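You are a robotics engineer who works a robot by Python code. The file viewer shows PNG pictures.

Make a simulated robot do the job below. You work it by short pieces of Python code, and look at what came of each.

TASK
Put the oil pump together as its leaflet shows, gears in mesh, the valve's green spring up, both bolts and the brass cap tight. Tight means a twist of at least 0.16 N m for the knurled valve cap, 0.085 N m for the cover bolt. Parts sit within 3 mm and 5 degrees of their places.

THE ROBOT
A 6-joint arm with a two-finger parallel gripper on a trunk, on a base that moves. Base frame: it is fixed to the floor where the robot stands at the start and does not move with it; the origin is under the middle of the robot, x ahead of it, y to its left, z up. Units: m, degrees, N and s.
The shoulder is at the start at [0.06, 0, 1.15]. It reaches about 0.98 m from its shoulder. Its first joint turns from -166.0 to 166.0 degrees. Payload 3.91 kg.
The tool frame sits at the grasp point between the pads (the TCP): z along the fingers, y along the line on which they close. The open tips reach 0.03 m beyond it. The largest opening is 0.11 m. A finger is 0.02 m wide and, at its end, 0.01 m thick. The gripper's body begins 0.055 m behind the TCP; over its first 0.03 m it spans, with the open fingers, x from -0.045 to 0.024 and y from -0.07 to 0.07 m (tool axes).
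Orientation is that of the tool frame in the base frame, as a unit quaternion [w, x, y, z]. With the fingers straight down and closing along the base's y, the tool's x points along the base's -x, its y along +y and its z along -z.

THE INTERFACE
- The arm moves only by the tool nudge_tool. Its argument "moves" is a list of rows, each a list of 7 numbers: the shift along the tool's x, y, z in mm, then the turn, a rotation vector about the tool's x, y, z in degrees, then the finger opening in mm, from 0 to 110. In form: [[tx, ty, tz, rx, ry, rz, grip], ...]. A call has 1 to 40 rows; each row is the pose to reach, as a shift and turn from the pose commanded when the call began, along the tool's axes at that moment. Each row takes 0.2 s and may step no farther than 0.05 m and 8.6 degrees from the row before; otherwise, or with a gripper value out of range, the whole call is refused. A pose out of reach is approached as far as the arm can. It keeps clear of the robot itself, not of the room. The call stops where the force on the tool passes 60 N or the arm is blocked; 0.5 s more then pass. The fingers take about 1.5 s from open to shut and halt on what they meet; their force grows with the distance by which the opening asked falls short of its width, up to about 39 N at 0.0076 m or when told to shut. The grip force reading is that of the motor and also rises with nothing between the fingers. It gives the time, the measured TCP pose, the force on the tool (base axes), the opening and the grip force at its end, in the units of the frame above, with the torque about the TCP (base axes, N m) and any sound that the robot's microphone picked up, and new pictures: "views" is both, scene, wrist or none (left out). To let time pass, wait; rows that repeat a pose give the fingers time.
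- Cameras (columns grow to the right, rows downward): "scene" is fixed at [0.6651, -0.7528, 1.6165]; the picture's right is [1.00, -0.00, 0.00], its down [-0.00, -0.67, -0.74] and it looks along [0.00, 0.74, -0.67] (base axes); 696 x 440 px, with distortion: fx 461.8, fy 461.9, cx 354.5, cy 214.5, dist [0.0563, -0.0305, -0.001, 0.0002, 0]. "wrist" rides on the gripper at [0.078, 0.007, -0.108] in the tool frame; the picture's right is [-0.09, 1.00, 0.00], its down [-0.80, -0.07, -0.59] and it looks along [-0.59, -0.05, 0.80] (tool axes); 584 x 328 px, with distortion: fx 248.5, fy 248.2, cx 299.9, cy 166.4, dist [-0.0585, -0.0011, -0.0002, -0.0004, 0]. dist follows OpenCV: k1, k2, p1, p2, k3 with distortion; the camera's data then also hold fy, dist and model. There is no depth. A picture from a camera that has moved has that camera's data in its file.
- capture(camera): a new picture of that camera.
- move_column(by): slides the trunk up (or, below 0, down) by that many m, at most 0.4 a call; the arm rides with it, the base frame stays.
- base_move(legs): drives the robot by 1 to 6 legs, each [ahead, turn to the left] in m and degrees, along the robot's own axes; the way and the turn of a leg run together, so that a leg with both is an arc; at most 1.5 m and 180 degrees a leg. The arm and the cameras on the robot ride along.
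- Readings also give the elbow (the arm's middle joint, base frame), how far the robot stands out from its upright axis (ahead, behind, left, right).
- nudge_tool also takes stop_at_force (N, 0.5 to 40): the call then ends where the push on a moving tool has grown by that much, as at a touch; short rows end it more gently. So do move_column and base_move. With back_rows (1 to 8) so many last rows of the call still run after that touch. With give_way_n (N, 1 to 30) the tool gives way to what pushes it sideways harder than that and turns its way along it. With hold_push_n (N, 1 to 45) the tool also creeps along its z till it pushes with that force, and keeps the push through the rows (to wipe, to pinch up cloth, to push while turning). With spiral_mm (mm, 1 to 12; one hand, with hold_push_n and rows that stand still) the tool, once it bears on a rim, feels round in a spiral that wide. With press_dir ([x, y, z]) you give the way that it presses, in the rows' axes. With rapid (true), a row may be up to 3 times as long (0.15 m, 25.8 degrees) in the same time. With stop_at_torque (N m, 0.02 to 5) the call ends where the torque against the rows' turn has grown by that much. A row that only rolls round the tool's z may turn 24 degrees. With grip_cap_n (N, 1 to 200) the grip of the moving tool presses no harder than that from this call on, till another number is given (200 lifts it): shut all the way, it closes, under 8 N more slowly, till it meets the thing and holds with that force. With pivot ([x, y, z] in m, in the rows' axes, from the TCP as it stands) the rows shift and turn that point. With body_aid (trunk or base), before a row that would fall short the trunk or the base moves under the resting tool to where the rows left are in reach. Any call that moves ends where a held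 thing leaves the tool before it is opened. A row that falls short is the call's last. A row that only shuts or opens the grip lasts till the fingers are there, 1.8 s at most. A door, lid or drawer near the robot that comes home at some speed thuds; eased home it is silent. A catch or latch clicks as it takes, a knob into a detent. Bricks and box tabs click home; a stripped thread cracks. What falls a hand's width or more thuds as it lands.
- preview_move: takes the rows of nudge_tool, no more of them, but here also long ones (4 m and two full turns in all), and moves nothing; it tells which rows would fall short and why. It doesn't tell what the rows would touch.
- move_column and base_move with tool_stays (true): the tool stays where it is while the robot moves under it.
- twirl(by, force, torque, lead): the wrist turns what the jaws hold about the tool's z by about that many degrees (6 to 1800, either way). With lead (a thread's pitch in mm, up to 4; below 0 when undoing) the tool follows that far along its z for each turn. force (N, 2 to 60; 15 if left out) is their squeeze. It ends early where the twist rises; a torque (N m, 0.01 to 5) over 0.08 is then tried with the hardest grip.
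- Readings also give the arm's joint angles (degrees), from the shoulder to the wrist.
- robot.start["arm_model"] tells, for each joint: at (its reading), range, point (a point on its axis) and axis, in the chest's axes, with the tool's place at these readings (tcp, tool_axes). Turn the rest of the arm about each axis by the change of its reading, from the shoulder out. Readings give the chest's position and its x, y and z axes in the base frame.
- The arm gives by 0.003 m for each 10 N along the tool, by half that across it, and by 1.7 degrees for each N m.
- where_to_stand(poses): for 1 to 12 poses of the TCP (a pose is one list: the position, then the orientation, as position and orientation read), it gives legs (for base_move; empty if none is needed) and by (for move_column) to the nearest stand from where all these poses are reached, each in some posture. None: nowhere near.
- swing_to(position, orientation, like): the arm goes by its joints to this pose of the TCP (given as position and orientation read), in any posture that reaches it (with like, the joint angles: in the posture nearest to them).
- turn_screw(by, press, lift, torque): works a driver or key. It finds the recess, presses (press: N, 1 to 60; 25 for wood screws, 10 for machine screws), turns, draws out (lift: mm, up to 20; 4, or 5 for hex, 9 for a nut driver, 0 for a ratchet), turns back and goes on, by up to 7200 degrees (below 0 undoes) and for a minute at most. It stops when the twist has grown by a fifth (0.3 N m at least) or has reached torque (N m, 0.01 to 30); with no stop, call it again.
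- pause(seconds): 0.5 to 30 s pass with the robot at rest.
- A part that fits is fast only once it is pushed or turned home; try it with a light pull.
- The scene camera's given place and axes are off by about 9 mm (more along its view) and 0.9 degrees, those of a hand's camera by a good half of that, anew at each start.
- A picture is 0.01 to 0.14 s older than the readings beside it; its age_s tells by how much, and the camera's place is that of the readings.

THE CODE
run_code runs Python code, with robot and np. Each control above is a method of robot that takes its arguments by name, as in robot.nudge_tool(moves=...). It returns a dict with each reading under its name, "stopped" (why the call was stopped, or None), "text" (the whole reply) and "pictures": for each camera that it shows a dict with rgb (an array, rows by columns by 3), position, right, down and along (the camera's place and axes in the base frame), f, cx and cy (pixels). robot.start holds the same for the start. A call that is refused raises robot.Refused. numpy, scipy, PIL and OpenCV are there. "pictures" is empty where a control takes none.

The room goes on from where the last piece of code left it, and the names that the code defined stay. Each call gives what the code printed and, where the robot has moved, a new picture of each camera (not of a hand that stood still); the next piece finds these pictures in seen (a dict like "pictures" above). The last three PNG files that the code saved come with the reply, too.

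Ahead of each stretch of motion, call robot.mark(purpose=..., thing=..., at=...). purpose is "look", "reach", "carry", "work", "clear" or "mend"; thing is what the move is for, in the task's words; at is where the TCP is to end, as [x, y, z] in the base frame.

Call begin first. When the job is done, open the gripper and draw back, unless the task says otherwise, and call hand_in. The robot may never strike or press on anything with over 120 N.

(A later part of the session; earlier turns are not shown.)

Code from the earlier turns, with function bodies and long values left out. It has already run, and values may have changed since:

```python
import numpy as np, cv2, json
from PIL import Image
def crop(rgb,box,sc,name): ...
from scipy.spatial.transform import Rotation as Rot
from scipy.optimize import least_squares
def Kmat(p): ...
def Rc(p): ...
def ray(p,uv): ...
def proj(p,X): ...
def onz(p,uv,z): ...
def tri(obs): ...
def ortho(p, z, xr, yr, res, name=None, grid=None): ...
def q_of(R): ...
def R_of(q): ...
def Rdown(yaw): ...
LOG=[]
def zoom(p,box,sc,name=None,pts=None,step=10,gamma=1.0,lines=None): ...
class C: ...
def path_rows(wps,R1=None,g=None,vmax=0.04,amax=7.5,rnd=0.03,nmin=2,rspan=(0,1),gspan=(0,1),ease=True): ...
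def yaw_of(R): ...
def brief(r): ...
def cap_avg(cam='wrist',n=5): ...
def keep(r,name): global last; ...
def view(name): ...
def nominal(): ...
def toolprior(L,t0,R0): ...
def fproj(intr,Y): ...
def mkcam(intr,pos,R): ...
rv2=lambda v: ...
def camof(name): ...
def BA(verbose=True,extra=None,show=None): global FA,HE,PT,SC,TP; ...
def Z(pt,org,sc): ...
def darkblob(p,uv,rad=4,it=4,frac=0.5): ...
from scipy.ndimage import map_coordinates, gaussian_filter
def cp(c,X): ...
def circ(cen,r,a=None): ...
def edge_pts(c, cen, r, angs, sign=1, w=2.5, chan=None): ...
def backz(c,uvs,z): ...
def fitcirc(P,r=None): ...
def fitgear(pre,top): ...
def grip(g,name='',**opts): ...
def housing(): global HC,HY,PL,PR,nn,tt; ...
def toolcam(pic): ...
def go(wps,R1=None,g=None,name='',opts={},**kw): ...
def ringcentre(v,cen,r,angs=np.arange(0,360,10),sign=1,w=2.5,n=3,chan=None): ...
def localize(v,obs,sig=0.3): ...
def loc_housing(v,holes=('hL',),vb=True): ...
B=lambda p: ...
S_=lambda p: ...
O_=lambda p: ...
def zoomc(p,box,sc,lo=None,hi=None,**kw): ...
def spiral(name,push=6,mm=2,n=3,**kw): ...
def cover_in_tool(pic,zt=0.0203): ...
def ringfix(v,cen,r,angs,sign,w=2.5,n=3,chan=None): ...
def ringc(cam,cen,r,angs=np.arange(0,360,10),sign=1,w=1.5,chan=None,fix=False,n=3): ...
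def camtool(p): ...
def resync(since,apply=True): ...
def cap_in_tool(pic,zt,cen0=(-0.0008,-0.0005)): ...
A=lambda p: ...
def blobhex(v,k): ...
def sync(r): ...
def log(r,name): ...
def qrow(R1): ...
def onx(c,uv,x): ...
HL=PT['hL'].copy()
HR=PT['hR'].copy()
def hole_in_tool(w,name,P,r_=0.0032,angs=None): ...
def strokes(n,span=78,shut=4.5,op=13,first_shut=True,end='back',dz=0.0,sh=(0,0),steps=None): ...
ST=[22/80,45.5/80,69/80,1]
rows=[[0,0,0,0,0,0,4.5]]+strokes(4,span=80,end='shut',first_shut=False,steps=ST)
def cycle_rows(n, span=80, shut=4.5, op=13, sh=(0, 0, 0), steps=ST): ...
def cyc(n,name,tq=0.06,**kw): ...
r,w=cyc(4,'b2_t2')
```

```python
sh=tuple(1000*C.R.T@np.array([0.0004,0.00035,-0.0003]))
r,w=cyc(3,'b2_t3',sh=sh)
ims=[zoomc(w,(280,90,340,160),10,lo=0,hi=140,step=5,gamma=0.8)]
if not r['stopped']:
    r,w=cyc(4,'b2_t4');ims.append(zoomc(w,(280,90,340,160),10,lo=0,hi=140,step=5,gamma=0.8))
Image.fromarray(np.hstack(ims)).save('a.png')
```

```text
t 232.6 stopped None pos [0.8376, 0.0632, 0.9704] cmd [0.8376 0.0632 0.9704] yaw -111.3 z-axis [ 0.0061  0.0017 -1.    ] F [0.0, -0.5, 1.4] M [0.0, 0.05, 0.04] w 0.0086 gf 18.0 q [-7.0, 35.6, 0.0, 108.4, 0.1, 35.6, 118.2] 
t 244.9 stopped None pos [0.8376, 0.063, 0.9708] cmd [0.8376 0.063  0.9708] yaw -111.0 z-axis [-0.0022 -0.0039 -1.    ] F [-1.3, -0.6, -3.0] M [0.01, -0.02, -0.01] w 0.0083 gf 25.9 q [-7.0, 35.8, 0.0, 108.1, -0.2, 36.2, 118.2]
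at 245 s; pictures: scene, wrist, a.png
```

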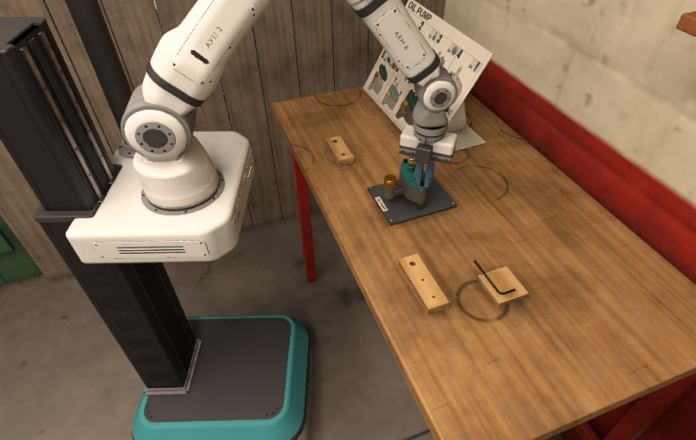

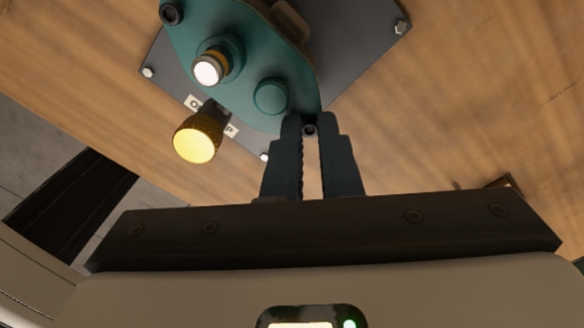

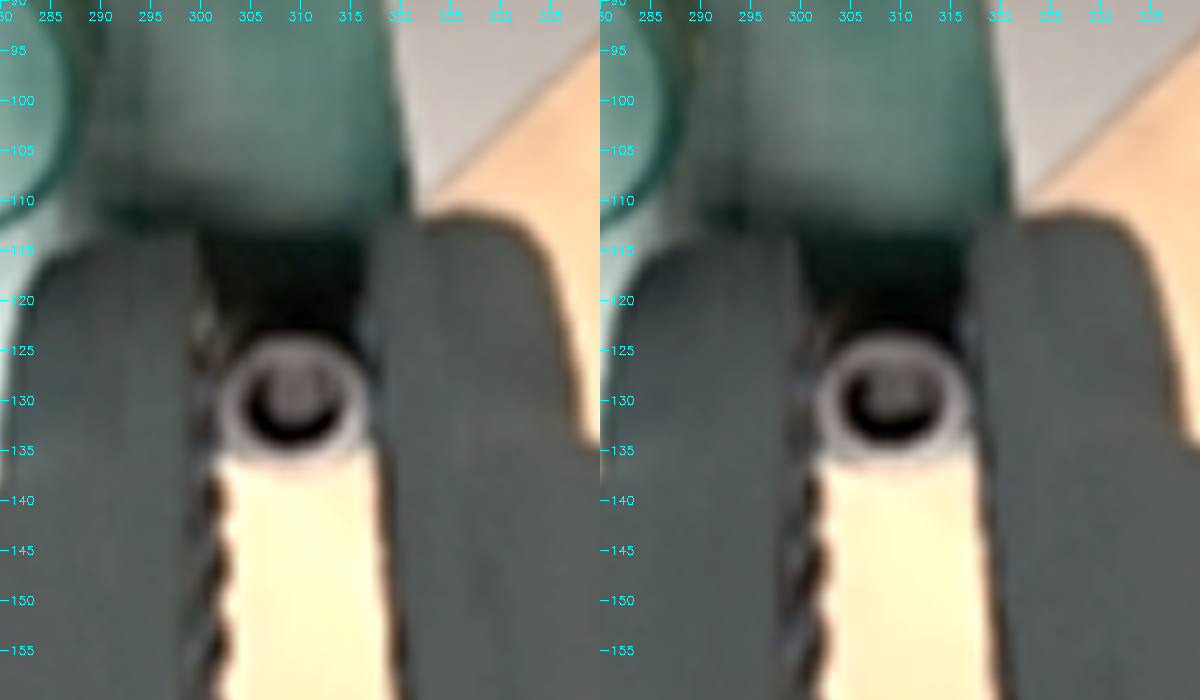

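```python
def shift(a,b,box):
    x0,y0,x1,y1=box;A=a['rgb'].astype(np.float32).mean(2);B=b['rgb'].astype(np.float32).mean(2)
    yy,xx=np.mgrid[y0:y1,x0:x1];t=A[y0:y1,x0:x1];t=(t-t.mean())/t.std()
    def f(d):
        q=map_coordinates(B,[yy+d[1],xx+d[0]],order=3);return ((q-q.mean())/q.std()-t).ravel()
    return least_squares(f,[0.1,0.1],diff_step=0.01).x
def head_height(v,Pxy,uv0,ref=None):
    L=view(v);c=camof(v)
    return c
ref=view('b2_t2')['pic']
for v in ['b2_t1','b2_t2','b2_t3','b2_t4']:
    q=view(v)['pic'];tc=toolcam(q)
    hd=ringc(tc,onz(tc,(309.5,130),0.025),0.0044,np.arange(-60,61,8),sign=-1,w=2,fix=True)[0]
    print(v,'boss',shift(ref,q,(252,76,288,116)),'shaft',shift(ref,q,(188,48,232,90)),'screw',shift(ref,q,(256,148,272,166)),'head',cp(tc,hd),'z',camof(v)['tp'][2])
```

```text
b2_t1 boss [ 1.2768 -1.8485] shaft [ 3.2678 -3.2675] screw [-0.7928 -1.738 ] head [309.2805 130.4353] z 0.9736200479491091
b2_t2 boss [0. 0.] shaft [0. 0.] screw [0. 0.] head [309.2426 130.9836] z 0.9713786356113148
b2_t3 boss [ 0.2766 -0.0563] shaft [ 0.504  -0.2078] screw [-0.0044 -0.1083] head [309.3954 130.5321] z 0.9714806749134131
b2_t4 boss [-0.1762  0.2881] shaft [-0.8149  0.6094] screw [ 0.0542 -0.3829] head [309.1679 130.3413] z 0.970140864370921
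at 245 s; pictures: none, as the robot has not moved
```

```python
r,w=cyc(3,'b2_t5',sh=(0,0,0.7))
for k in range(6,9):
    if r['stopped']: break
    r,w=cyc(4,'b2_t%d'%k)
zoomc(w,(280,90,340,160),12,lo=0,hi=140,step=5,gamma=0.8,name='a.png')
```

```text
t 254.2 stopped None pos [0.8374, 0.0625, 0.9713] cmd [0.8374 0.0625 0.9713] yaw -111.2 z-axis [ 0.0017  0.0011 -1.    ] F [3.1, -1.2, 0.8] M [0.02, -0.09, -0.01] w 0.0079 gf 24.7 q [-7.0, 35.7, 0.0, 108.2, 0.1, 36.0, 118.2] 
t 260.7 stopped stopped in row 20: the torque grew by the amount asked; the commanded pose is now the measured one pos [0.8376, 0.0622, 0.9716] cmd [0.8376 0.0622 0.9716] yaw -66.2 z-axis [ 0.0017 -0.0011 -1.    ] F [0.9, 1.0, 0.8] M [-0.01, 0.0, 0.03] w 0.0079 gf 24.4 q [-7.0, 35.7, 0.0, 108.1, -0.2, 36.1, 73.4] 
time: 260.7
position: [0.8376, 0.0622, 0.9716]
orientation: [0.001, 0.546, 0.838, 0.0]
force: [0.9, 1.0, 0.8]
moment: [-0.01, 0.0, 0.03]
gripper_width: 0.0079
grip_force: 24.4
joint angles: [-7.0, 35.7, 0.0, 108.1, -0.2, 36.1, 73.4]
elbow: [0.5873, 0.0321, 1.4515]
joints allow a turn about the tool's z of: [100.0, -240.0]
trunk travel left (down, up): [-0.575, 0.035]
robot x, y, heading: [0.2655, 0.0008, 0.1]
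stands out: [0.631, 0.26, 0.263, 0.263]
chest position: [0.2685, -0.0002, 1.1496]
chest axes: [[1.0, 0.0002, -0.0001], [-0.0002, 1.0, 0.0], [0.0001, 0.0, 1.0]]
stopped in row 20: the torque grew by the amount asked; the commanded pose is now the measured one
at 261 s; pictures: scene, wrist, a.png
```

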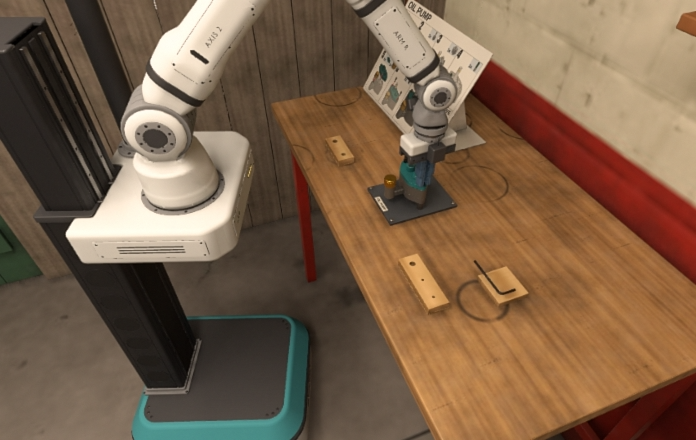

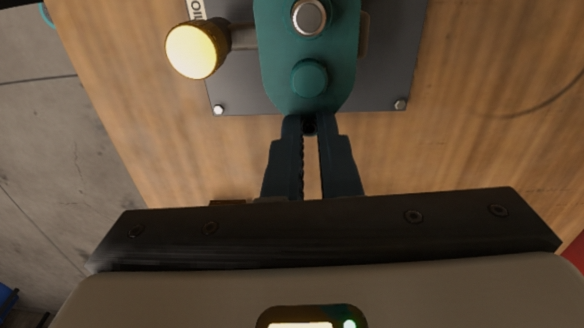

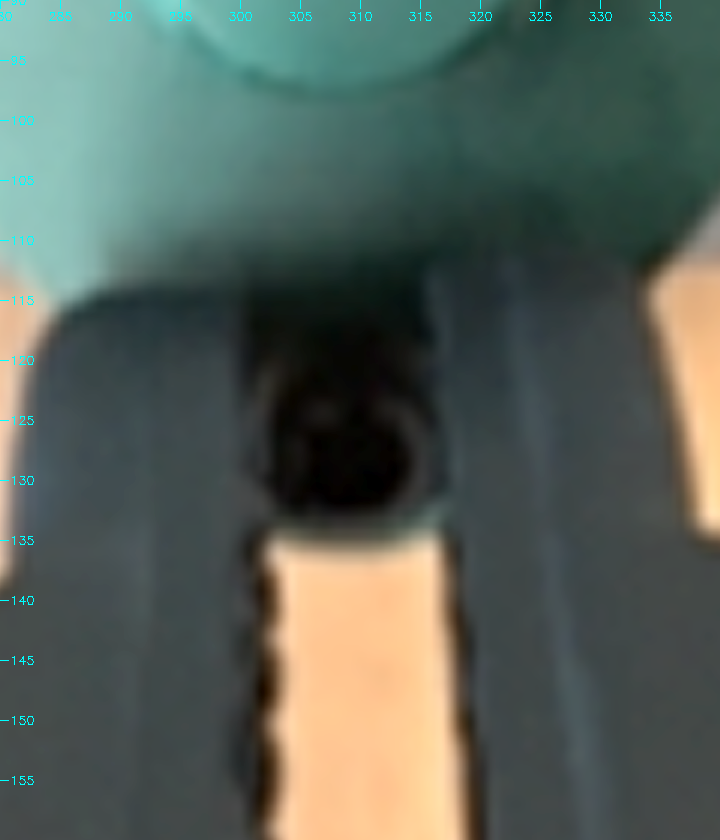

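```python
rows=[[0,0,0,0,0,0,13],[0,0,1.2,0,0,-8,13],[0,0,2.4,0,0,-16,13],[0,0,2.4,0,0,-24,13],[0,0,2.4,0,0,-30,13]]
r=robot.nudge_tool(moves=rows);C.p=np.array(r['position']);C.R=Rdown(yaw_of(R_of(r['orientation'])));brief(r);w=log(r,'b2_f0')
print(camof('b2_f0')['tp'])
zoomc(w,(280,90,340,160),12,lo=0,hi=140,step=5,gamma=0.8,name='a.png')
```

```text
t 262.6 stopped None pos [0.8386, 0.0619, 0.9689] cmd [0.8386 0.0619 0.9689] yaw -36.1 z-axis [ 0.0019 -0.0006 -1.    ] F [0.0, 0.0, 0.2] M [-0.05, -0.07, 0.01] w 0.0129 gf 0.2 q [-7.0, 36.0, 0.0, 108.1, -0.2, 35.7, 43.3] 
[0.8392 0.0623 0.9687]
at 263 s; pictures: scene, wrist, a.png
```

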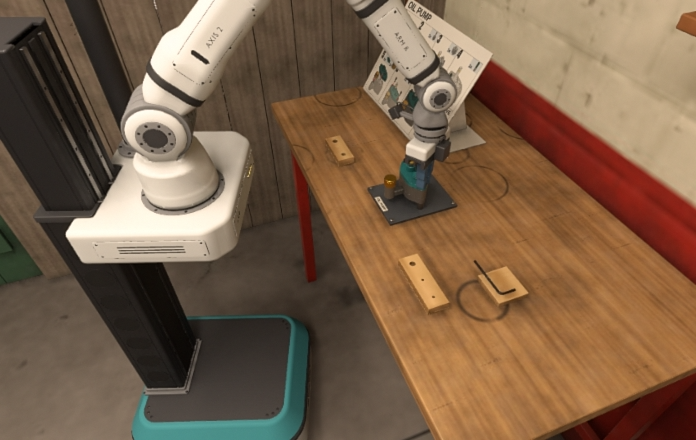

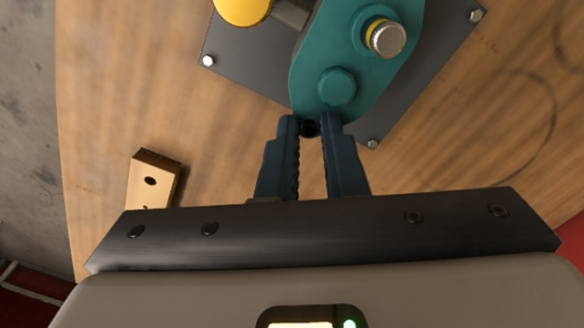

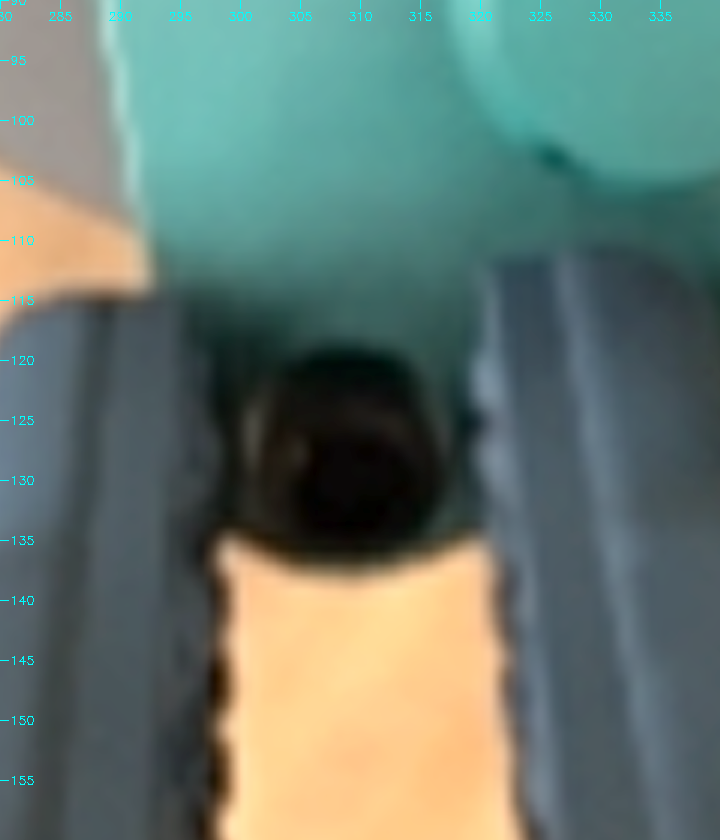

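```python
def tighten(name,span=68,tq=0.13,step=4,shut=True):
    rows=([[0,0,0,0,0,0,0]] if shut else [])+[[0,0,0,0,0,float(a),0] for a in np.arange(step,span+0.1,step)]
    r=robot.nudge_tool(moves=rows,stop_at_torque=tq)
    C.p=np.array(r['position']);C.R=Rdown(yaw_of(R_of(r['orientation'])));C.g=0;print(r['text']);brief(r)
    return r,log(r,name)
r,w=tighten('b2_f1')
zoomc(w,(280,90,340,160),12,lo=0,hi=140,step=5,gamma=0.8,name='a.png')
```

```text
time: 268.0
position: [0.8383, 0.0617, 0.9694]
orientation: [0.0, 0.646, 0.763, -0.004]
force: [0.3, 0.1, 0.6]
moment: [-0.01, 0.02, -0.01]
gripper_width: 0.0085
grip_force: 38.9
joint angles: [-7.0, 36.1, 0.0, 107.8, -0.3, 36.4, 87.8]
elbow: [0.5934, 0.0334, 1.4499]
joints allow a turn about the tool's z of: [80.0, -260.0]
trunk travel left (down, up): [-0.575, 0.035]
robot x, y, heading: [0.2655, 0.0008, 0.1]
stands out: [0.629, 0.26, 0.263, 0.263]
chest position: [0.2685, -0.0002, 1.1496]
chest axes: [[1.0, 0.0002, -0.0001], [-0.0002, 1.0, -0.0001], [0.0001, 0.0001, 1.0]]
stopped in row 14: the torque grew by the amount asked; the commanded pose is now the measured one
t 268.0 stopped stopped in row 14: the torque grew by the amount asked; the commanded pose is now the measured one pos [0.8383, 0.0617, 0.9694] cmd [0.8383 0.0617 0.9694] yaw -80.5 z-axis [-0.0052 -0.0061 -1.    ] F [0.3, 0.1, 0.6] M [-0.01, 0.02, -0.01] w 0.0085 gf 38.9 q [-7.0, 36.1, 0.0, 107.8, -0.3, 36.4, 87.8]
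at 268 s; pictures: scene, wrist, a.png
```

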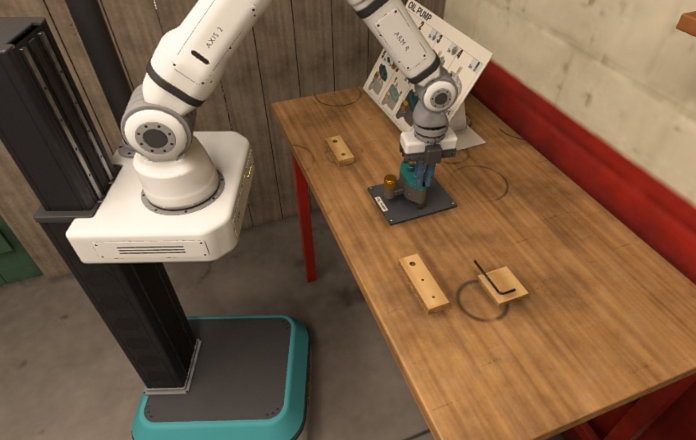

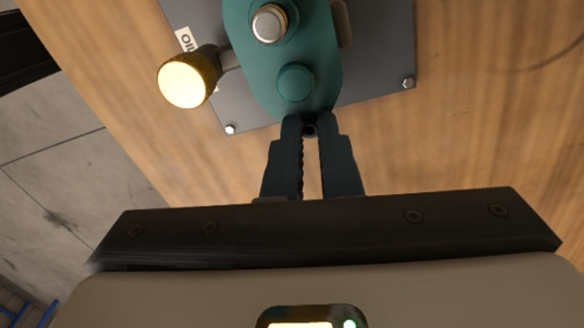

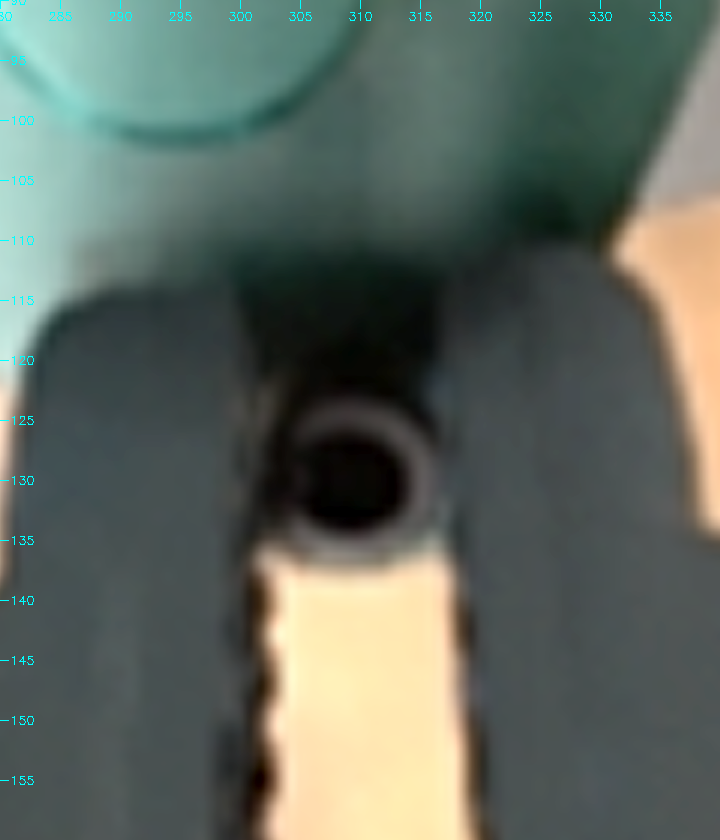

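```python
def check_twist(deg=6):
    r=robot.nudge_tool(moves=[[0,0,0,0,0,float(a),0] for a in np.arange(1.5,deg+0.01,1.5)]);print('sound' in r['text'],r['moment'],r['force'],yaw_of(R_of(r['orientation'])))
    M=[r['moment']]
    for _ in range(2):
        r=robot.pause(seconds=0.5);M.append(r['moment']);print(r['moment'],r['force'],'sound' in r['text'])
    C.p=np.array(r['position']);C.R=Rdown(yaw_of(R_of(r['orientation'])));print('mean',np.mean(M,0));return r
r=check_twist()
```

```text
False [-0.03, -0.05, 0.1] [-1.3, 0.9, 1.2] -86.11110562132198
[0.02, 0.07, 0.04] [-0.9, -0.9, 0.1] False
[0.01, 0.01, 0.04] [-1.2, -0.3, 0.4] False
mean [0.   0.01 0.06]
at 270 s; pictures: scene, wrist
```

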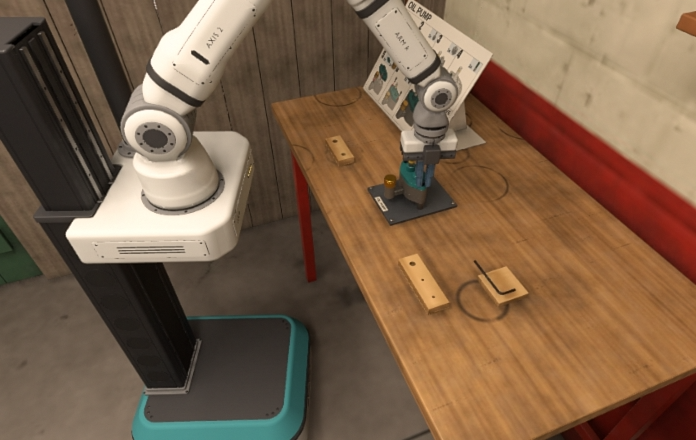

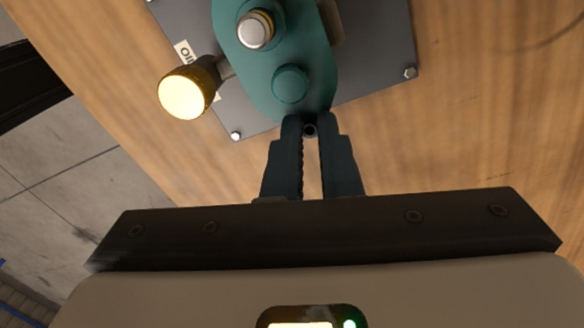

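```python
r,w=tighten('b2_f2',span=21,tq=0.13,step=3,shut=False)
zoomc(w,(280,90,340,160),12,lo=0,hi=140,step=5,gamma=0.8,name='a.png')
```

```text
time: 272.4
position: [0.8381, 0.0617, 0.9694]
orientation: [-0.002, 0.805, 0.593, -0.004]
force: [-0.6, 0.8, 0.6]
moment: [0.02, 0.06, -0.03]
gripper_width: 0.0089
grip_force: 39.3
joint angles: [-7.0, 36.1, 0.0, 107.8, -0.1, 36.5, 114.3]
elbow: [0.5911, 0.0325, 1.4519]
joints allow a turn about the tool's z of: [50.0, -280.0]
trunk travel left (down, up): [-0.575, 0.035]
robot x, y, heading: [0.2655, 0.0008, 0.1]
stands out: [0.631, 0.26, 0.263, 0.263]
chest position: [0.2686, -0.0002, 1.1496]
chest axes: [[1.0, 0.0002, -0.0002], [-0.0002, 1.0, -0.0001], [0.0002, 0.0001, 1.0]]
t 272.4 stopped None pos [0.8381, 0.0617, 0.9694] cmd [0.8381 0.0617 0.9694] yaw -107.2 z-axis [-0.0088 -0.0015 -1.    ] F [-0.6, 0.8, 0.6] M [0.02, 0.06, -0.03] w 0.0089 gf 39.3 q [-7.0, 36.1, 0.0, 107.8, -0.1, 36.5, 114.3]
at 272 s; pictures: scene, wrist, a.png
```

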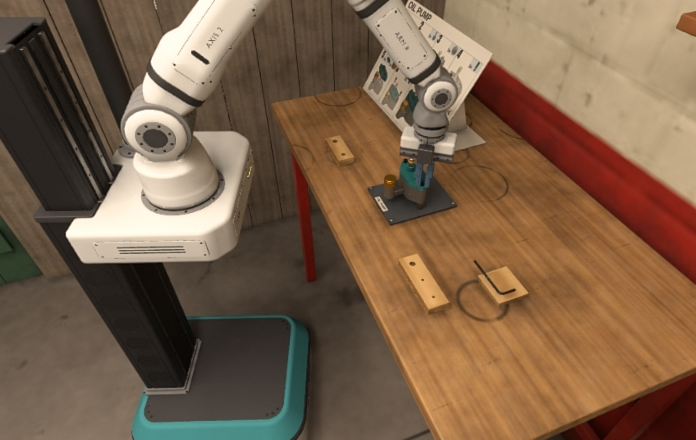

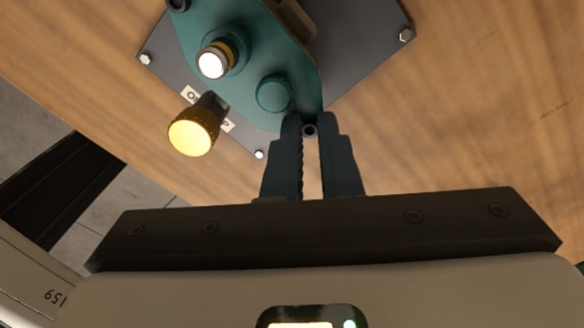

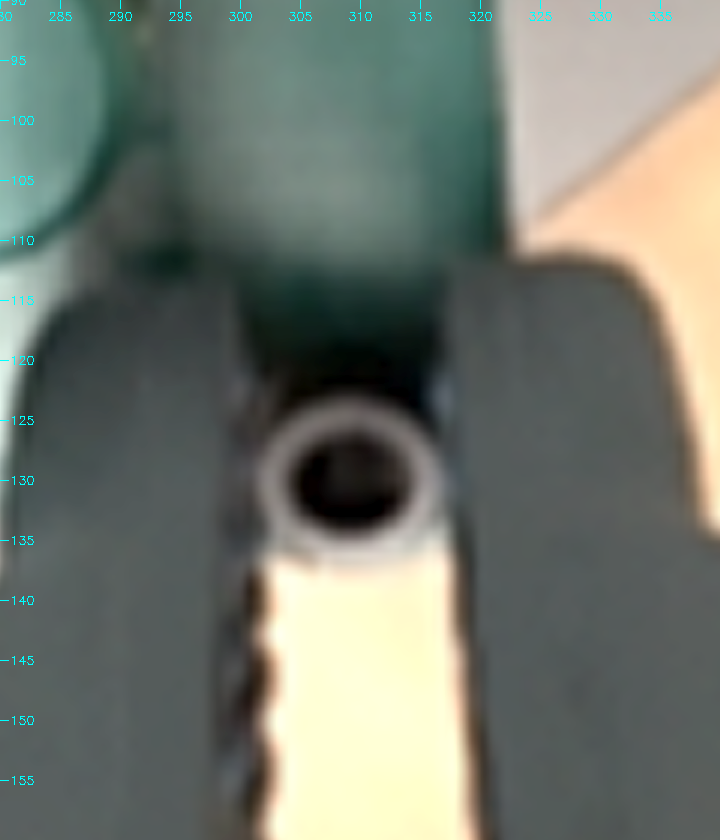

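```python
def hexphase(pic,cen,cam=None,rr=(0.0016,0.0031)):
    cam=toolcam(pic) if cam is None else cam
    g=pic['rgb'].astype(float).mean(2);a=np.arange(0,360,3)
    rs=np.linspace(rr[0],rr[1],10)
    I=np.array([map_coordinates(g,cp(cam,circ(cen,r_,a)).T[::-1],order=3) for r_ in rs])
    prof=I.mean(0);z=(prof*np.exp(-6j*np.radians(a))).mean()
    return (np.degrees(np.angle(-z))*-1/6)%60,abs(z)/prof.mean()
def rect(pic,cen,R=0.006,n=360):
    cam=toolcam(pic);xs=np.linspace(R,-R,n);ys=np.linspace(-R,R,n);X,Y=np.meshgrid(xs,ys,indexing='ij')
    uv=cp(cam,np.stack([X+cen[0],Y+cen[1],np.full_like(X,cen[2])],-1)).astype(np.float32)
    im=cv2.remap(pic['rgb'],uv[...,0],uv[...,1],cv2.INTER_LANCZOS4).astype(float);m=np.percentile(im[90:270,90:270],97)
    return (np.clip(im/m,0,1)**0.7*255).astype(np.uint8)
now=cap_avg(n=20);ims=[]
for nm,q in [('t2',view('b2_t2')['pic']),('t4',view('b2_t4')['pic']),('f1',view('b2_f1')['pic']),('f2',now)]:
    tc=toolcam(q);cen=ringc(tc,onz(tc,(309.2,130),0.0245),0.0043,np.arange(-60,61,8),sign=-1,w=2,fix=True)[0]
    print(nm,cp(tc,cen),hexphase(q,cen));ims.append(rect(q,cen))
Image.fromarray(np.hstack(ims)).save('a.png')
```

```text
t2 [309.2578 130.8286] (np.float64(52.39085728013137), np.float64(0.017857574156083897))
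t4 [309.1485 130.1992] (np.float64(4.869911142893483), np.float64(0.019166163595264744))
f1 [309.3062 130.1309] (np.float64(6.805171830579106), np.float64(0.04621995779798761))
f2 [309.0733 129.966 ] (np.float64(8.288779473252195), np.float64(0.0226912720955975))
at 272 s; pictures: a.png
```

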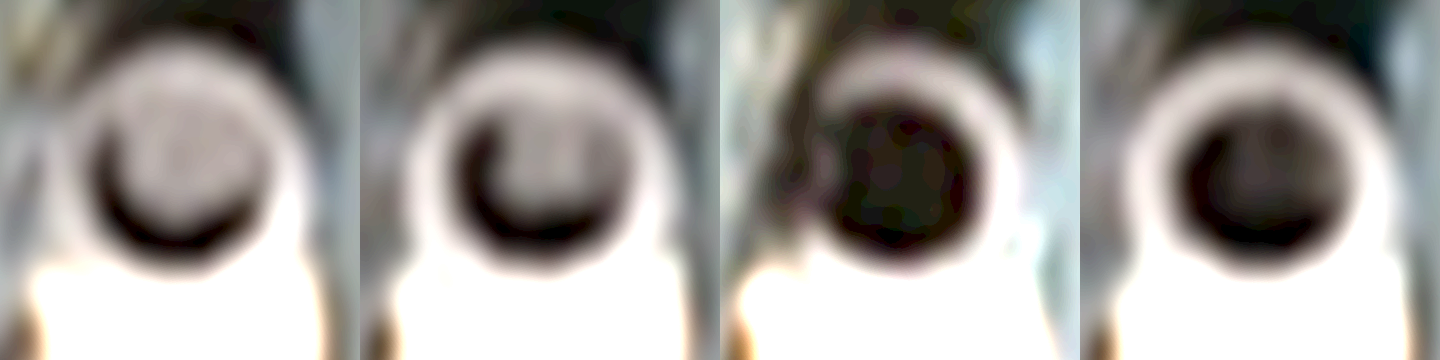

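```python
C.R=R_of(r['orientation']);C.p=np.array(r['position'])
r,_=grip(13,'b2_o')
C.R=Rot.from_matrix([C.R,R_of(r['orientation'])]).mean().as_matrix();C.p=np.array(r['position'])
r,w=go([[0.8376,0.0626,0.9698]],Rdown(-62),name='b2_f3',amax=8.3,ease=False)
y0=yaw_of(R_of(r['orientation']))
r,w=tighten('b2_f4',span=40,tq=0.115,step=2.5);print('turned',y0-yaw_of(C.R))
```

```text
t 273.4 stopped None pos [0.8384, 0.0617, 0.9691] cmd [0.8381 0.0617 0.9694] yaw -107.2 z-axis [-0.0088 -0.0015 -1.    ] F [0.5, -0.1, 0.8] M [0.01, -0.03, -0.02] w 0.0128 gf 0.1 q [-7.0, 36.2, 0.0, 107.8, -0.1, 36.5, 114.3] 
t 274.9 stopped None pos [0.8377, 0.0624, 0.9701] cmd [0.8376 0.0626 0.9698] yaw -62.3 z-axis [ 0.0034 -0.0021 -1.    ] F [0.5, -0.2, -0.2] M [0.0, 0.03, -0.01] w 0.0128 gf 0.1 q [-7.1, 35.8, 0.0, 108.4, -0.3, 35.7, 69.6] 
time: 279.5
position: [0.8364, 0.0634, 0.9688]
orientation: [0.003, 0.641, 0.767, 0.0]
force: [-0.1, -0.5, 0.7]
moment: [0.04, 0.0, -0.02]
gripper_width: 0.0085
grip_force: 38.8
joint angles: [-7.2, 35.8, 0.0, 108.3, -0.5, 35.6, 87.3]
elbow: [0.5899, 0.0328, 1.454]
joints allow a turn about the tool's z of: [80.0, -260.0]
trunk travel left (down, up): [-0.575, 0.035]
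robot x, y, heading: [0.2655, 0.0008, 0.1]
stands out: [0.628, 0.26, 0.263, 0.263]
chest position: [0.2685, -0.0002, 1.1497]
chest axes: [[1.0, 0.0002, -0.0001], [-0.0002, 1.0, 0.0], [0.0001, 0.0, 1.0]]
stopped in row 10: the torque grew by the amount asked; the commanded pose is now the measured one
t 279.5 stopped stopped in row 10: the torque grew by the amount asked; the commanded pose is now the measured one pos [0.8364, 0.0634, 0.9688] cmd [0.8364 0.0634 0.9688] yaw -79.8 z-axis [ 0.0046 -0.0038 -1.    ] F [-0.1, -0.5, 0.7] M [0.04, 0.0, -0.02] w 0.0085 gf 38.8 q [-7.2, 35.8, 0.0, 108.3, -0.5, 35.6, 87.3] 
turned 17.51130741392255
at 279 s; pictures: scene, wrist
```

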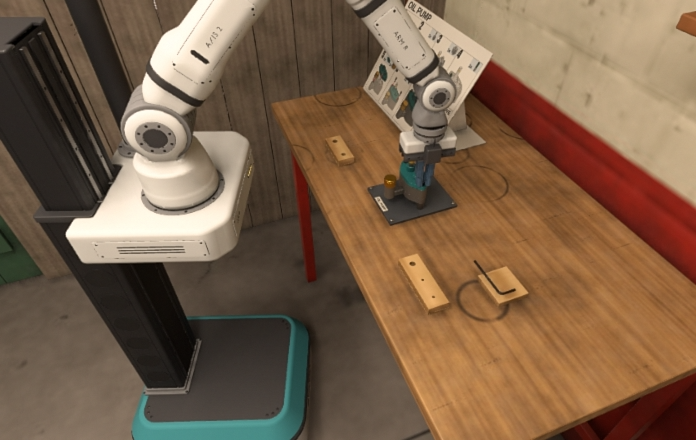

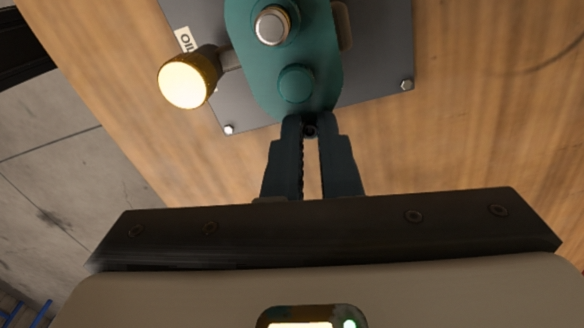

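```python
robot.mark(purpose='clear',thing='cover bolt',at=[float(HR[0]),float(HR[1]),1.02])
R1_=R_of(r['orientation'])
r,_=grip(15,'b2_rel');C.R=Rot.from_matrix([R1_,R_of(r['orientation'])]).mean().as_matrix();C.p=(np.array(r['position'])+C.p)/2;LOG[-1]['cmd']=C.p.copy();LOG[-1]['cmdR']=C.R.copy()
robot.mark(purpose='reach',thing='cover bolt',at=[float(HL[0]),float(HL[1]),0.970])
p0=C.p.copy()
r,w=go([np.r_[p0[:2],1.022],np.r_[HL[:2],1.022],np.r_[HL[:2],0.985]],Rdown(-36),name='b1_re',rnd=[0.035,0.018],rspan=(0.15,0.75),vmax=0.03)
c=camof('b1_re');zt=c['tp'][2]-0.9478;tc=toolcam(w)
print('hL in tool',c['tR'].T@(np.r_[HL[:2],0.9478]-c['tp']))
zoomc(w,(280,90,340,160),12,lo=0,hi=130,step=5,gamma=0.8,name='a.png',pts=cp(tc,circ([0,0,zt],0.0043,np.arange(0,360,20))))
zoom(cap_avg('scene',8),(380,135,440,205),14,'b.png',gamma=0.7)
```

```text
t 280.4 stopped None pos [0.8366, 0.0634, 0.9685] cmd [0.8364 0.0634 0.9688] yaw -79.7 z-axis [ 0.0046 -0.0038 -1.    ] F [-0.5, 0.7, 0.1] M [-0.03, 0.03, 0.0] w 0.0153 gf 0.1 q [-7.2, 35.9, 0.0, 108.2, -0.4, 35.7, 87.3] 
t 283.7 stopped None pos [0.8065, 0.1466, 0.9857] cmd [0.8063 0.1468 0.985 ] yaw -36.1 z-axis [ 0.0012  0.0038 -1.    ] F [-0.3, -0.7, 0.0] M [0.02, 0.0, -0.03] w 0.0153 gf 0.2 q [-17.0, 33.0, 0.0, 110.4, 0.3, 36.5, 52.9] 
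hL in tool [ 0.0007 -0.0002  0.0373]
at 284 s; pictures: scene, wrist, a.png, b.png
```

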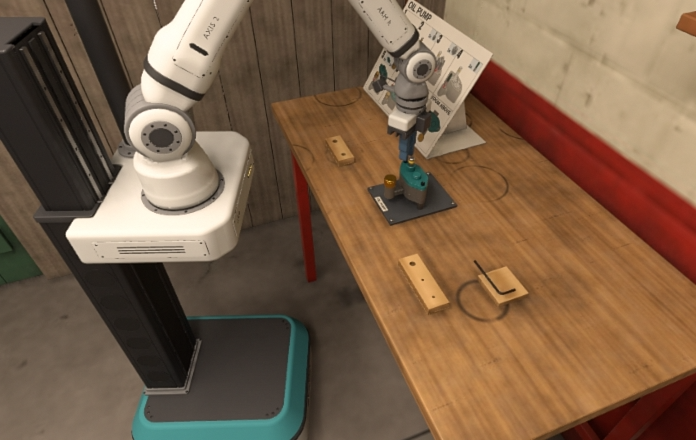

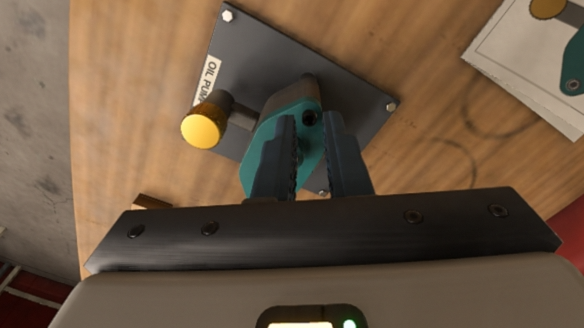

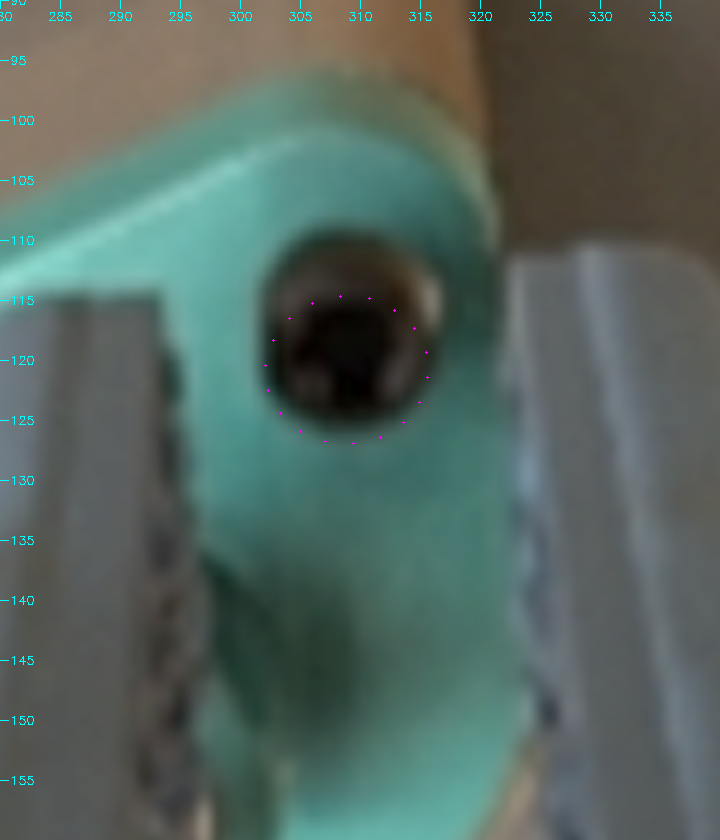

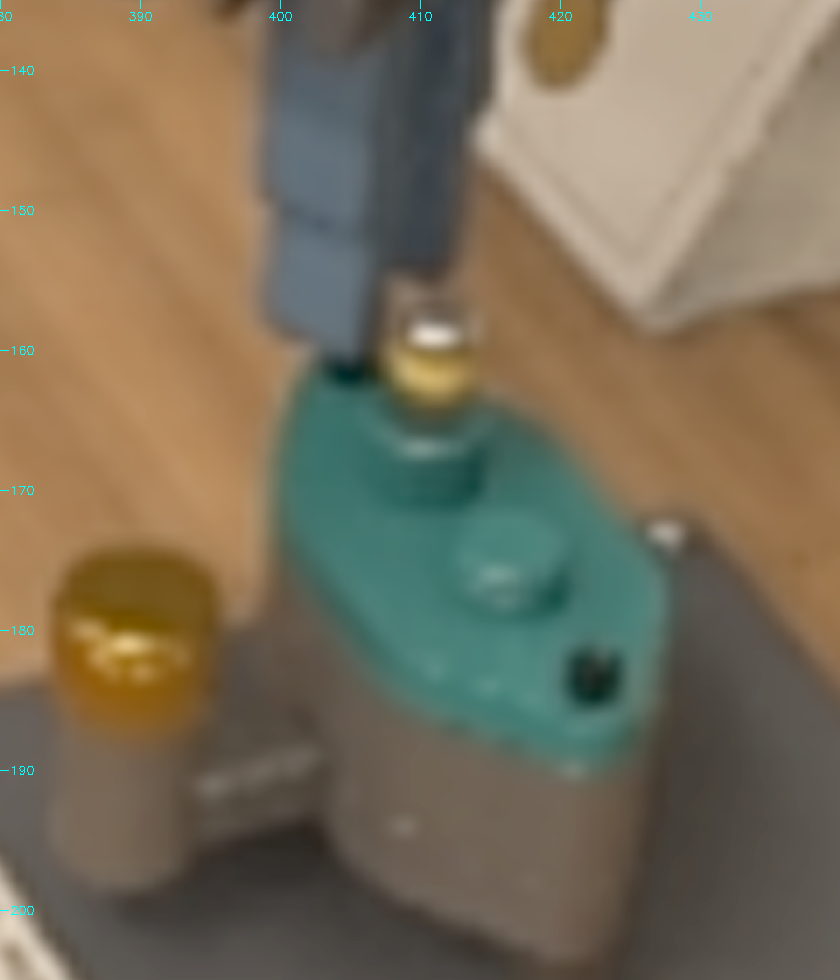

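```python
p=C.p+C.R@[0.0006,0,0]+[0,0,-0.0154]
r,w=go([p],Rdown(-31.5),g=13,name='b1_re2',vmax=0.006,opts=dict(stop_at_force=4))
print(camof('b1_re2')['tp'])
robot.mark(purpose='work',thing='cover bolt',at=[float(HL[0]),float(HL[1]),0.9695])
if not r['stopped']:
    r=robot.nudge_tool(moves=strokes(4,span=78,end='shut',steps=ST),stop_at_torque=0.06)
    C.p=np.array(r['position']);C.R=Rdown(yaw_of(R_of(r['orientation'])));brief(r);w=log(r,'b1_t3')
zoomc(w,(280,90,340,160),12,lo=0,hi=140,step=5,gamma=0.8,name='a.png')
```

```text
t 285.1 stopped None pos [0.8069, 0.1465, 0.9686] cmd [0.8058 0.1472 0.9696] yaw -31.3 z-axis [-0.0014  0.0025 -1.    ] F [0.3, -0.2, 0.2] M [0.01, 0.0, -0.01] w 0.0132 gf 0.1 q [-17.0, 34.7, 0.0, 110.6, 0.3, 34.7, 48.1] 
[0.8069 0.1468 0.9688]
t 295.4 stopped None pos [0.8066, 0.1462, 0.969] cmd [0.8066 0.1462 0.969 ] yaw -109.5 z-axis [-0.0039  0.0021 -1.    ] F [-1.2, 0.1, 0.3] M [0.0, 0.01, -0.03] w 0.0089 gf 25.6 q [-17.0, 34.6, 0.0, 110.6, 0.3, 34.9, 126.4]
at 295 s; pictures: scene, wrist, a.png
```

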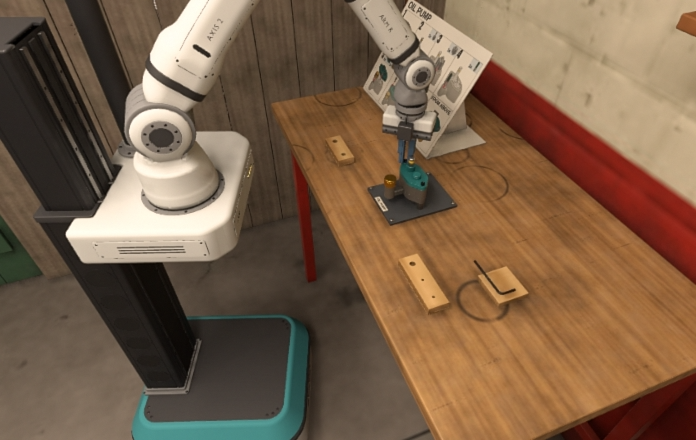

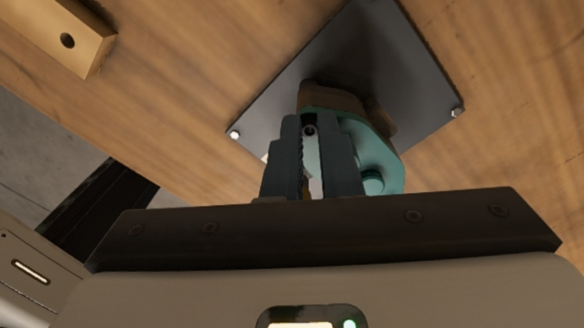

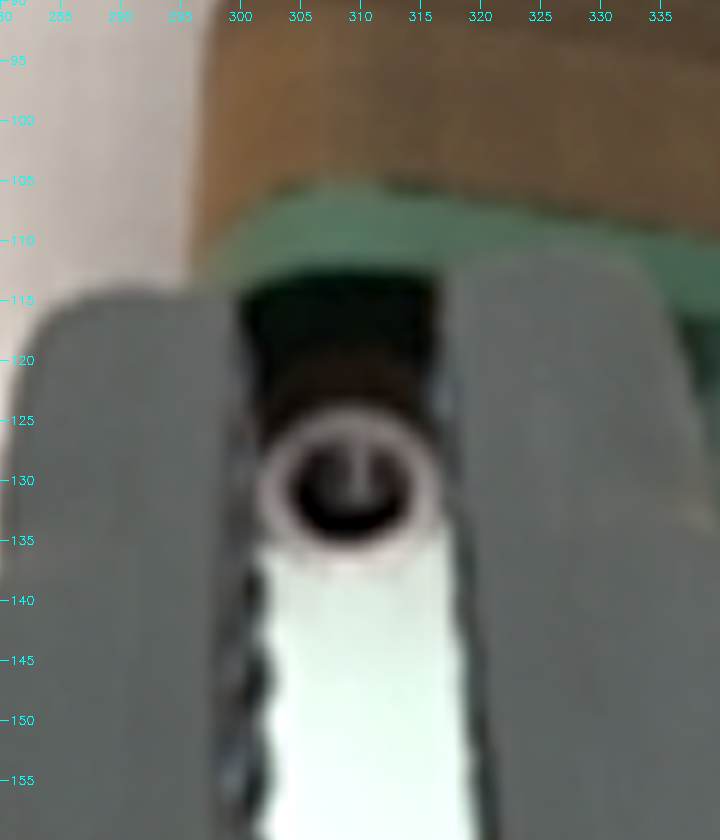

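```python
r,w=cyc(3,'b1_t4',span=78,sh=(0,0,-0.3))
for k in range(5,9):
    if r['stopped']: break
    r,w=cyc(4,'b1_t%d'%k,span=78)
zoomc(w,(280,90,340,160),12,lo=0,hi=140,step=5,gamma=0.8,name='a.png')
```

```text
t 304.5 stopped None pos [0.8066, 0.1462, 0.9684] cmd [0.8066 0.1462 0.9684] yaw -109.5 z-axis [-0.0016 -0.0012 -1.    ] F [-0.2, -3.4, -0.3] M [-0.1, -0.01, 0.01] w 0.0085 gf 25.6 q [-17.1, 34.7, 0.0, 110.6, -0.1, 34.8, 126.8] 
t 316.8 stopped None pos [0.8068, 0.1467, 0.9688] cmd [0.8068 0.1467 0.9688] yaw -109.8 z-axis [-0.0044 -0.0007 -1.    ] F [-2.9, 0.4, 0.6] M [0.0, 0.08, -0.01] w 0.0089 gf 26.6 q [-17.0, 34.8, 0.0, 110.4, 0.2, 35.1, 126.6] 
t 328.5 stopped stopped in row 39: the torque grew by the amount asked; the commanded pose is now the measured one pos [0.8069, 0.1468, 0.9685] cmd [0.8069 0.1468 0.9685] yaw -63.2 z-axis [-0.0038 -0.0024 -1.    ] F [-0.1, -0.2, -0.4] M [-0.01, 0.02, 0.08] w 0.0085 gf 24.9 q [-17.1, 34.8, 0.0, 110.4, 0.0, 35.1, 80.3] 
time: 328.5
position: [0.8069, 0.1468, 0.9685]
orientation: [-0.001, 0.524, 0.852, -0.002]
force: [-0.1, -0.2, -0.4]
moment: [-0.01, 0.02, 0.08]
gripper_width: 0.0085
grip_force: 24.9
joint angles: [-17.1, 34.8, 0.0, 110.4, 0.0, 35.1, 80.3]
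elbow: [0.5747, 0.0767, 1.4566]
joints allow a turn about the tool's z of: [90.0, -250.0]
trunk travel left (down, up): [-0.575, 0.035]
robot x, y, heading: [0.2655, 0.0008, 0.1]
stands out: [0.6, 0.26, 0.263, 0.263]
chest position: [0.2684, -0.0003, 1.1497]
chest axes: [[1.0, 0.0002, 0.0], [-0.0002, 1.0, 0.0], [0.0, 0.0, 1.0]]
stopped in row 39: the torque grew by the amount asked; the commanded pose is now the measured one
at 328 s; pictures: scene, wrist, a.png
```

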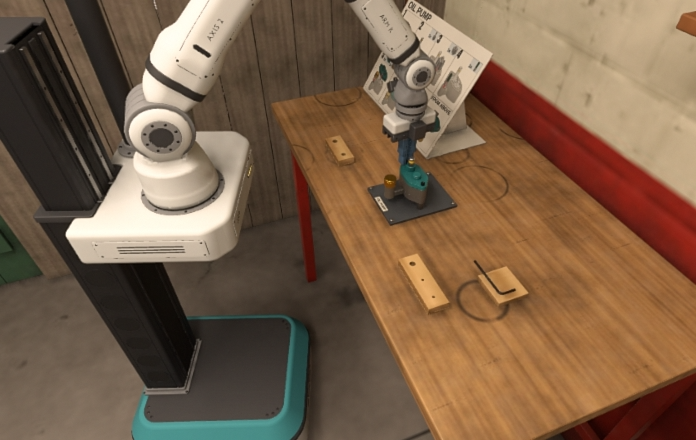

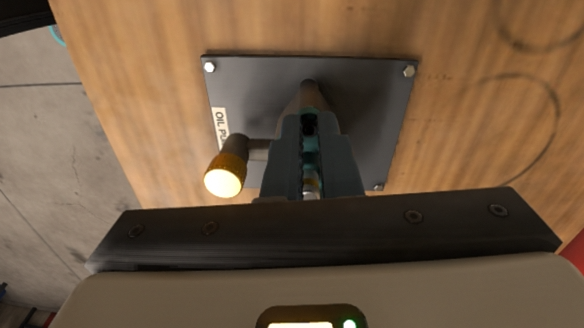

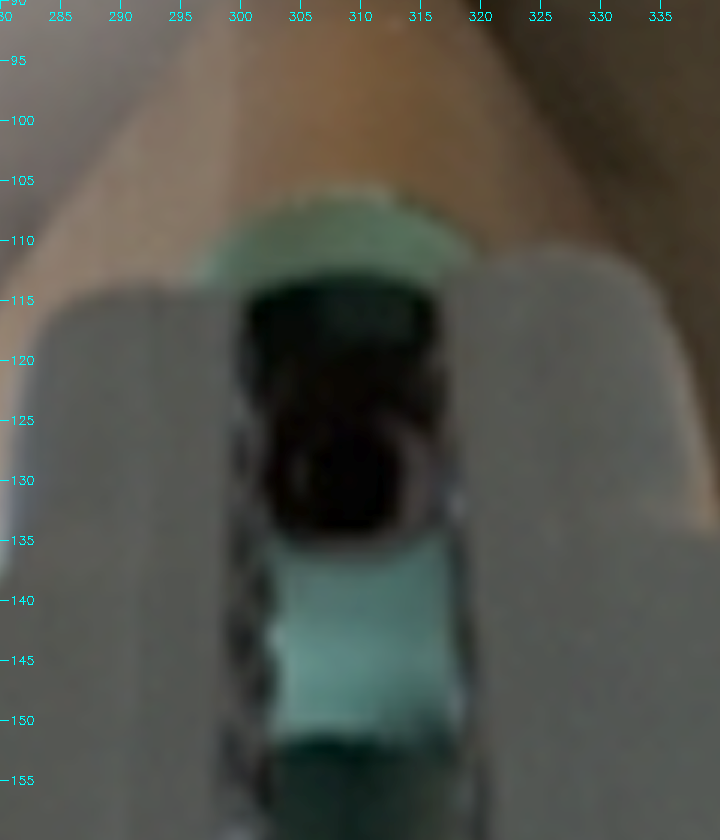

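```python
y0=yaw_of(C.R)
r,w=tighten('b1_f1',span=44,tq=0.13,step=4);print('turned',y0-yaw_of(C.R))
```

```text
time: 332.3
position: [0.807, 0.1469, 0.9684]
orientation: [-0.002, 0.807, 0.591, -0.002]
force: [-0.4, 0.7, 3.5]
moment: [0.01, 0.08, -0.03]
gripper_width: 0.0086
grip_force: 26.3
joint angles: [-17.0, 34.8, 0.0, 110.4, 0.4, 35.1, 124.2]
elbow: [0.5747, 0.0767, 1.4566]
joints allow a turn about the tool's z of: [40.0, -290.0]
trunk travel left (down, up): [-0.575, 0.035]
robot x, y, heading: [0.2655, 0.0008, 0.1]
stands out: [0.6, 0.26, 0.263, 0.263]
chest position: [0.2683, -0.0003, 1.1497]
chest axes: [[1.0, 0.0002, 0.0001], [-0.0002, 1.0, 0.0], [-0.0001, 0.0, 1.0]]
t 332.3 stopped None pos [0.807, 0.1469, 0.9684] cmd [0.807  0.1469 0.9684] yaw -107.6 z-axis [-0.0056  0.0009 -1.    ] F [-0.4, 0.7, 3.5] M [0.01, 0.08, -0.03] w 0.0086 gf 26.3 q [-17.0, 34.8, 0.0, 110.4, 0.4, 35.1, 124.2] 
turned 44.38115931458852
at 332 s; pictures: scene, wrist
```

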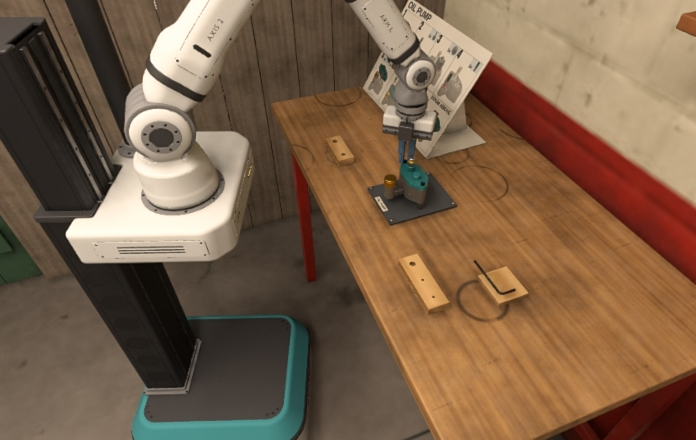

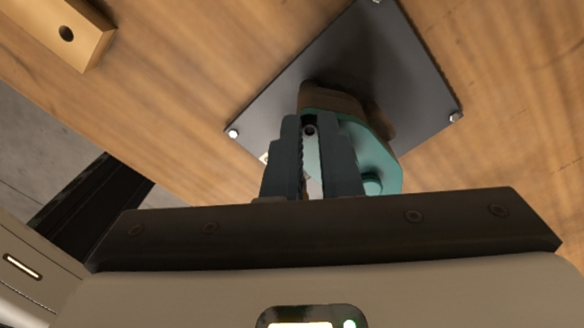

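```python
rows=[[0,0,0,0,0,0,13],[0,0,-1.0,0,0,0,13]]+[[0,0,-1.0,0,0,a,13] for a in (-20,-43,-65,-75)]
r=robot.nudge_tool(moves=rows);C.p=np.array(r['position']);C.R=Rdown(yaw_of(R_of(r['orientation'])));C.g=13;brief(r);w=log(r,'b1_f2')
y0=yaw_of(C.R)
r,w=tighten('b1_f3',span=76,tq=0.13,step=4);print('turned',y0-yaw_of(C.R))
zoomc(w,(280,90,340,160),12,lo=0,hi=140,step=5,gamma=0.8,name='a.png')
```

```text
t 334.2 stopped None pos [0.8052, 0.1464, 0.9696] cmd [0.8052 0.1464 0.9696] yaw -32.4 z-axis [-0.003  -0.0033 -1.    ] F [1.0, -0.4, -0.4] M [-0.02, -0.01, -0.02] w 0.0132 gf 0.1 q [-17.1, 34.7, 0.0, 110.6, -0.4, 34.9, 49.9] 
time: 338.1
position: [0.8067, 0.1475, 0.9701]
orientation: [0.001, 0.569, 0.823, -0.002]
force: [0.1, 0.0, 1.5]
moment: [-0.01, -0.02, -0.05]
gripper_width: 0.0075
grip_force: 38.8
joint angles: [-17.2, 34.7, 0.0, 110.5, -0.5, 35.0, 87.0]
elbow: [0.575, 0.0769, 1.4574]
joints allow a turn about the tool's z of: [80.0, -260.0]
trunk travel left (down, up): [-0.575, 0.035]
robot x, y, heading: [0.2655, 0.0008, 0.1]
stands out: [0.6, 0.26, 0.263, 0.263]
chest position: [0.2685, -0.0003, 1.1497]
chest axes: [[1.0, 0.0002, -0.0001], [-0.0002, 1.0, 0.0], [0.0001, 0.0, 1.0]]
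stopped in row 12: the torque grew by the amount asked; the commanded pose is now the measured one
t 338.1 stopped stopped in row 12: the torque grew by the amount asked; the commanded pose is now the measured one pos [0.8067, 0.1475, 0.9701] cmd [0.8067 0.1475 0.9701] yaw -69.3 z-axis [-0.0006 -0.0044 -1.    ] F [0.1, 0.0, 1.5] M [-0.01, -0.02, -0.05] w 0.0075 gf 38.8 q [-17.2, 34.7, 0.0, 110.5, -0.5, 35.0, 87.0] 
turned 36.90715881285357
at 338 s; pictures: scene, wrist, a.png
```

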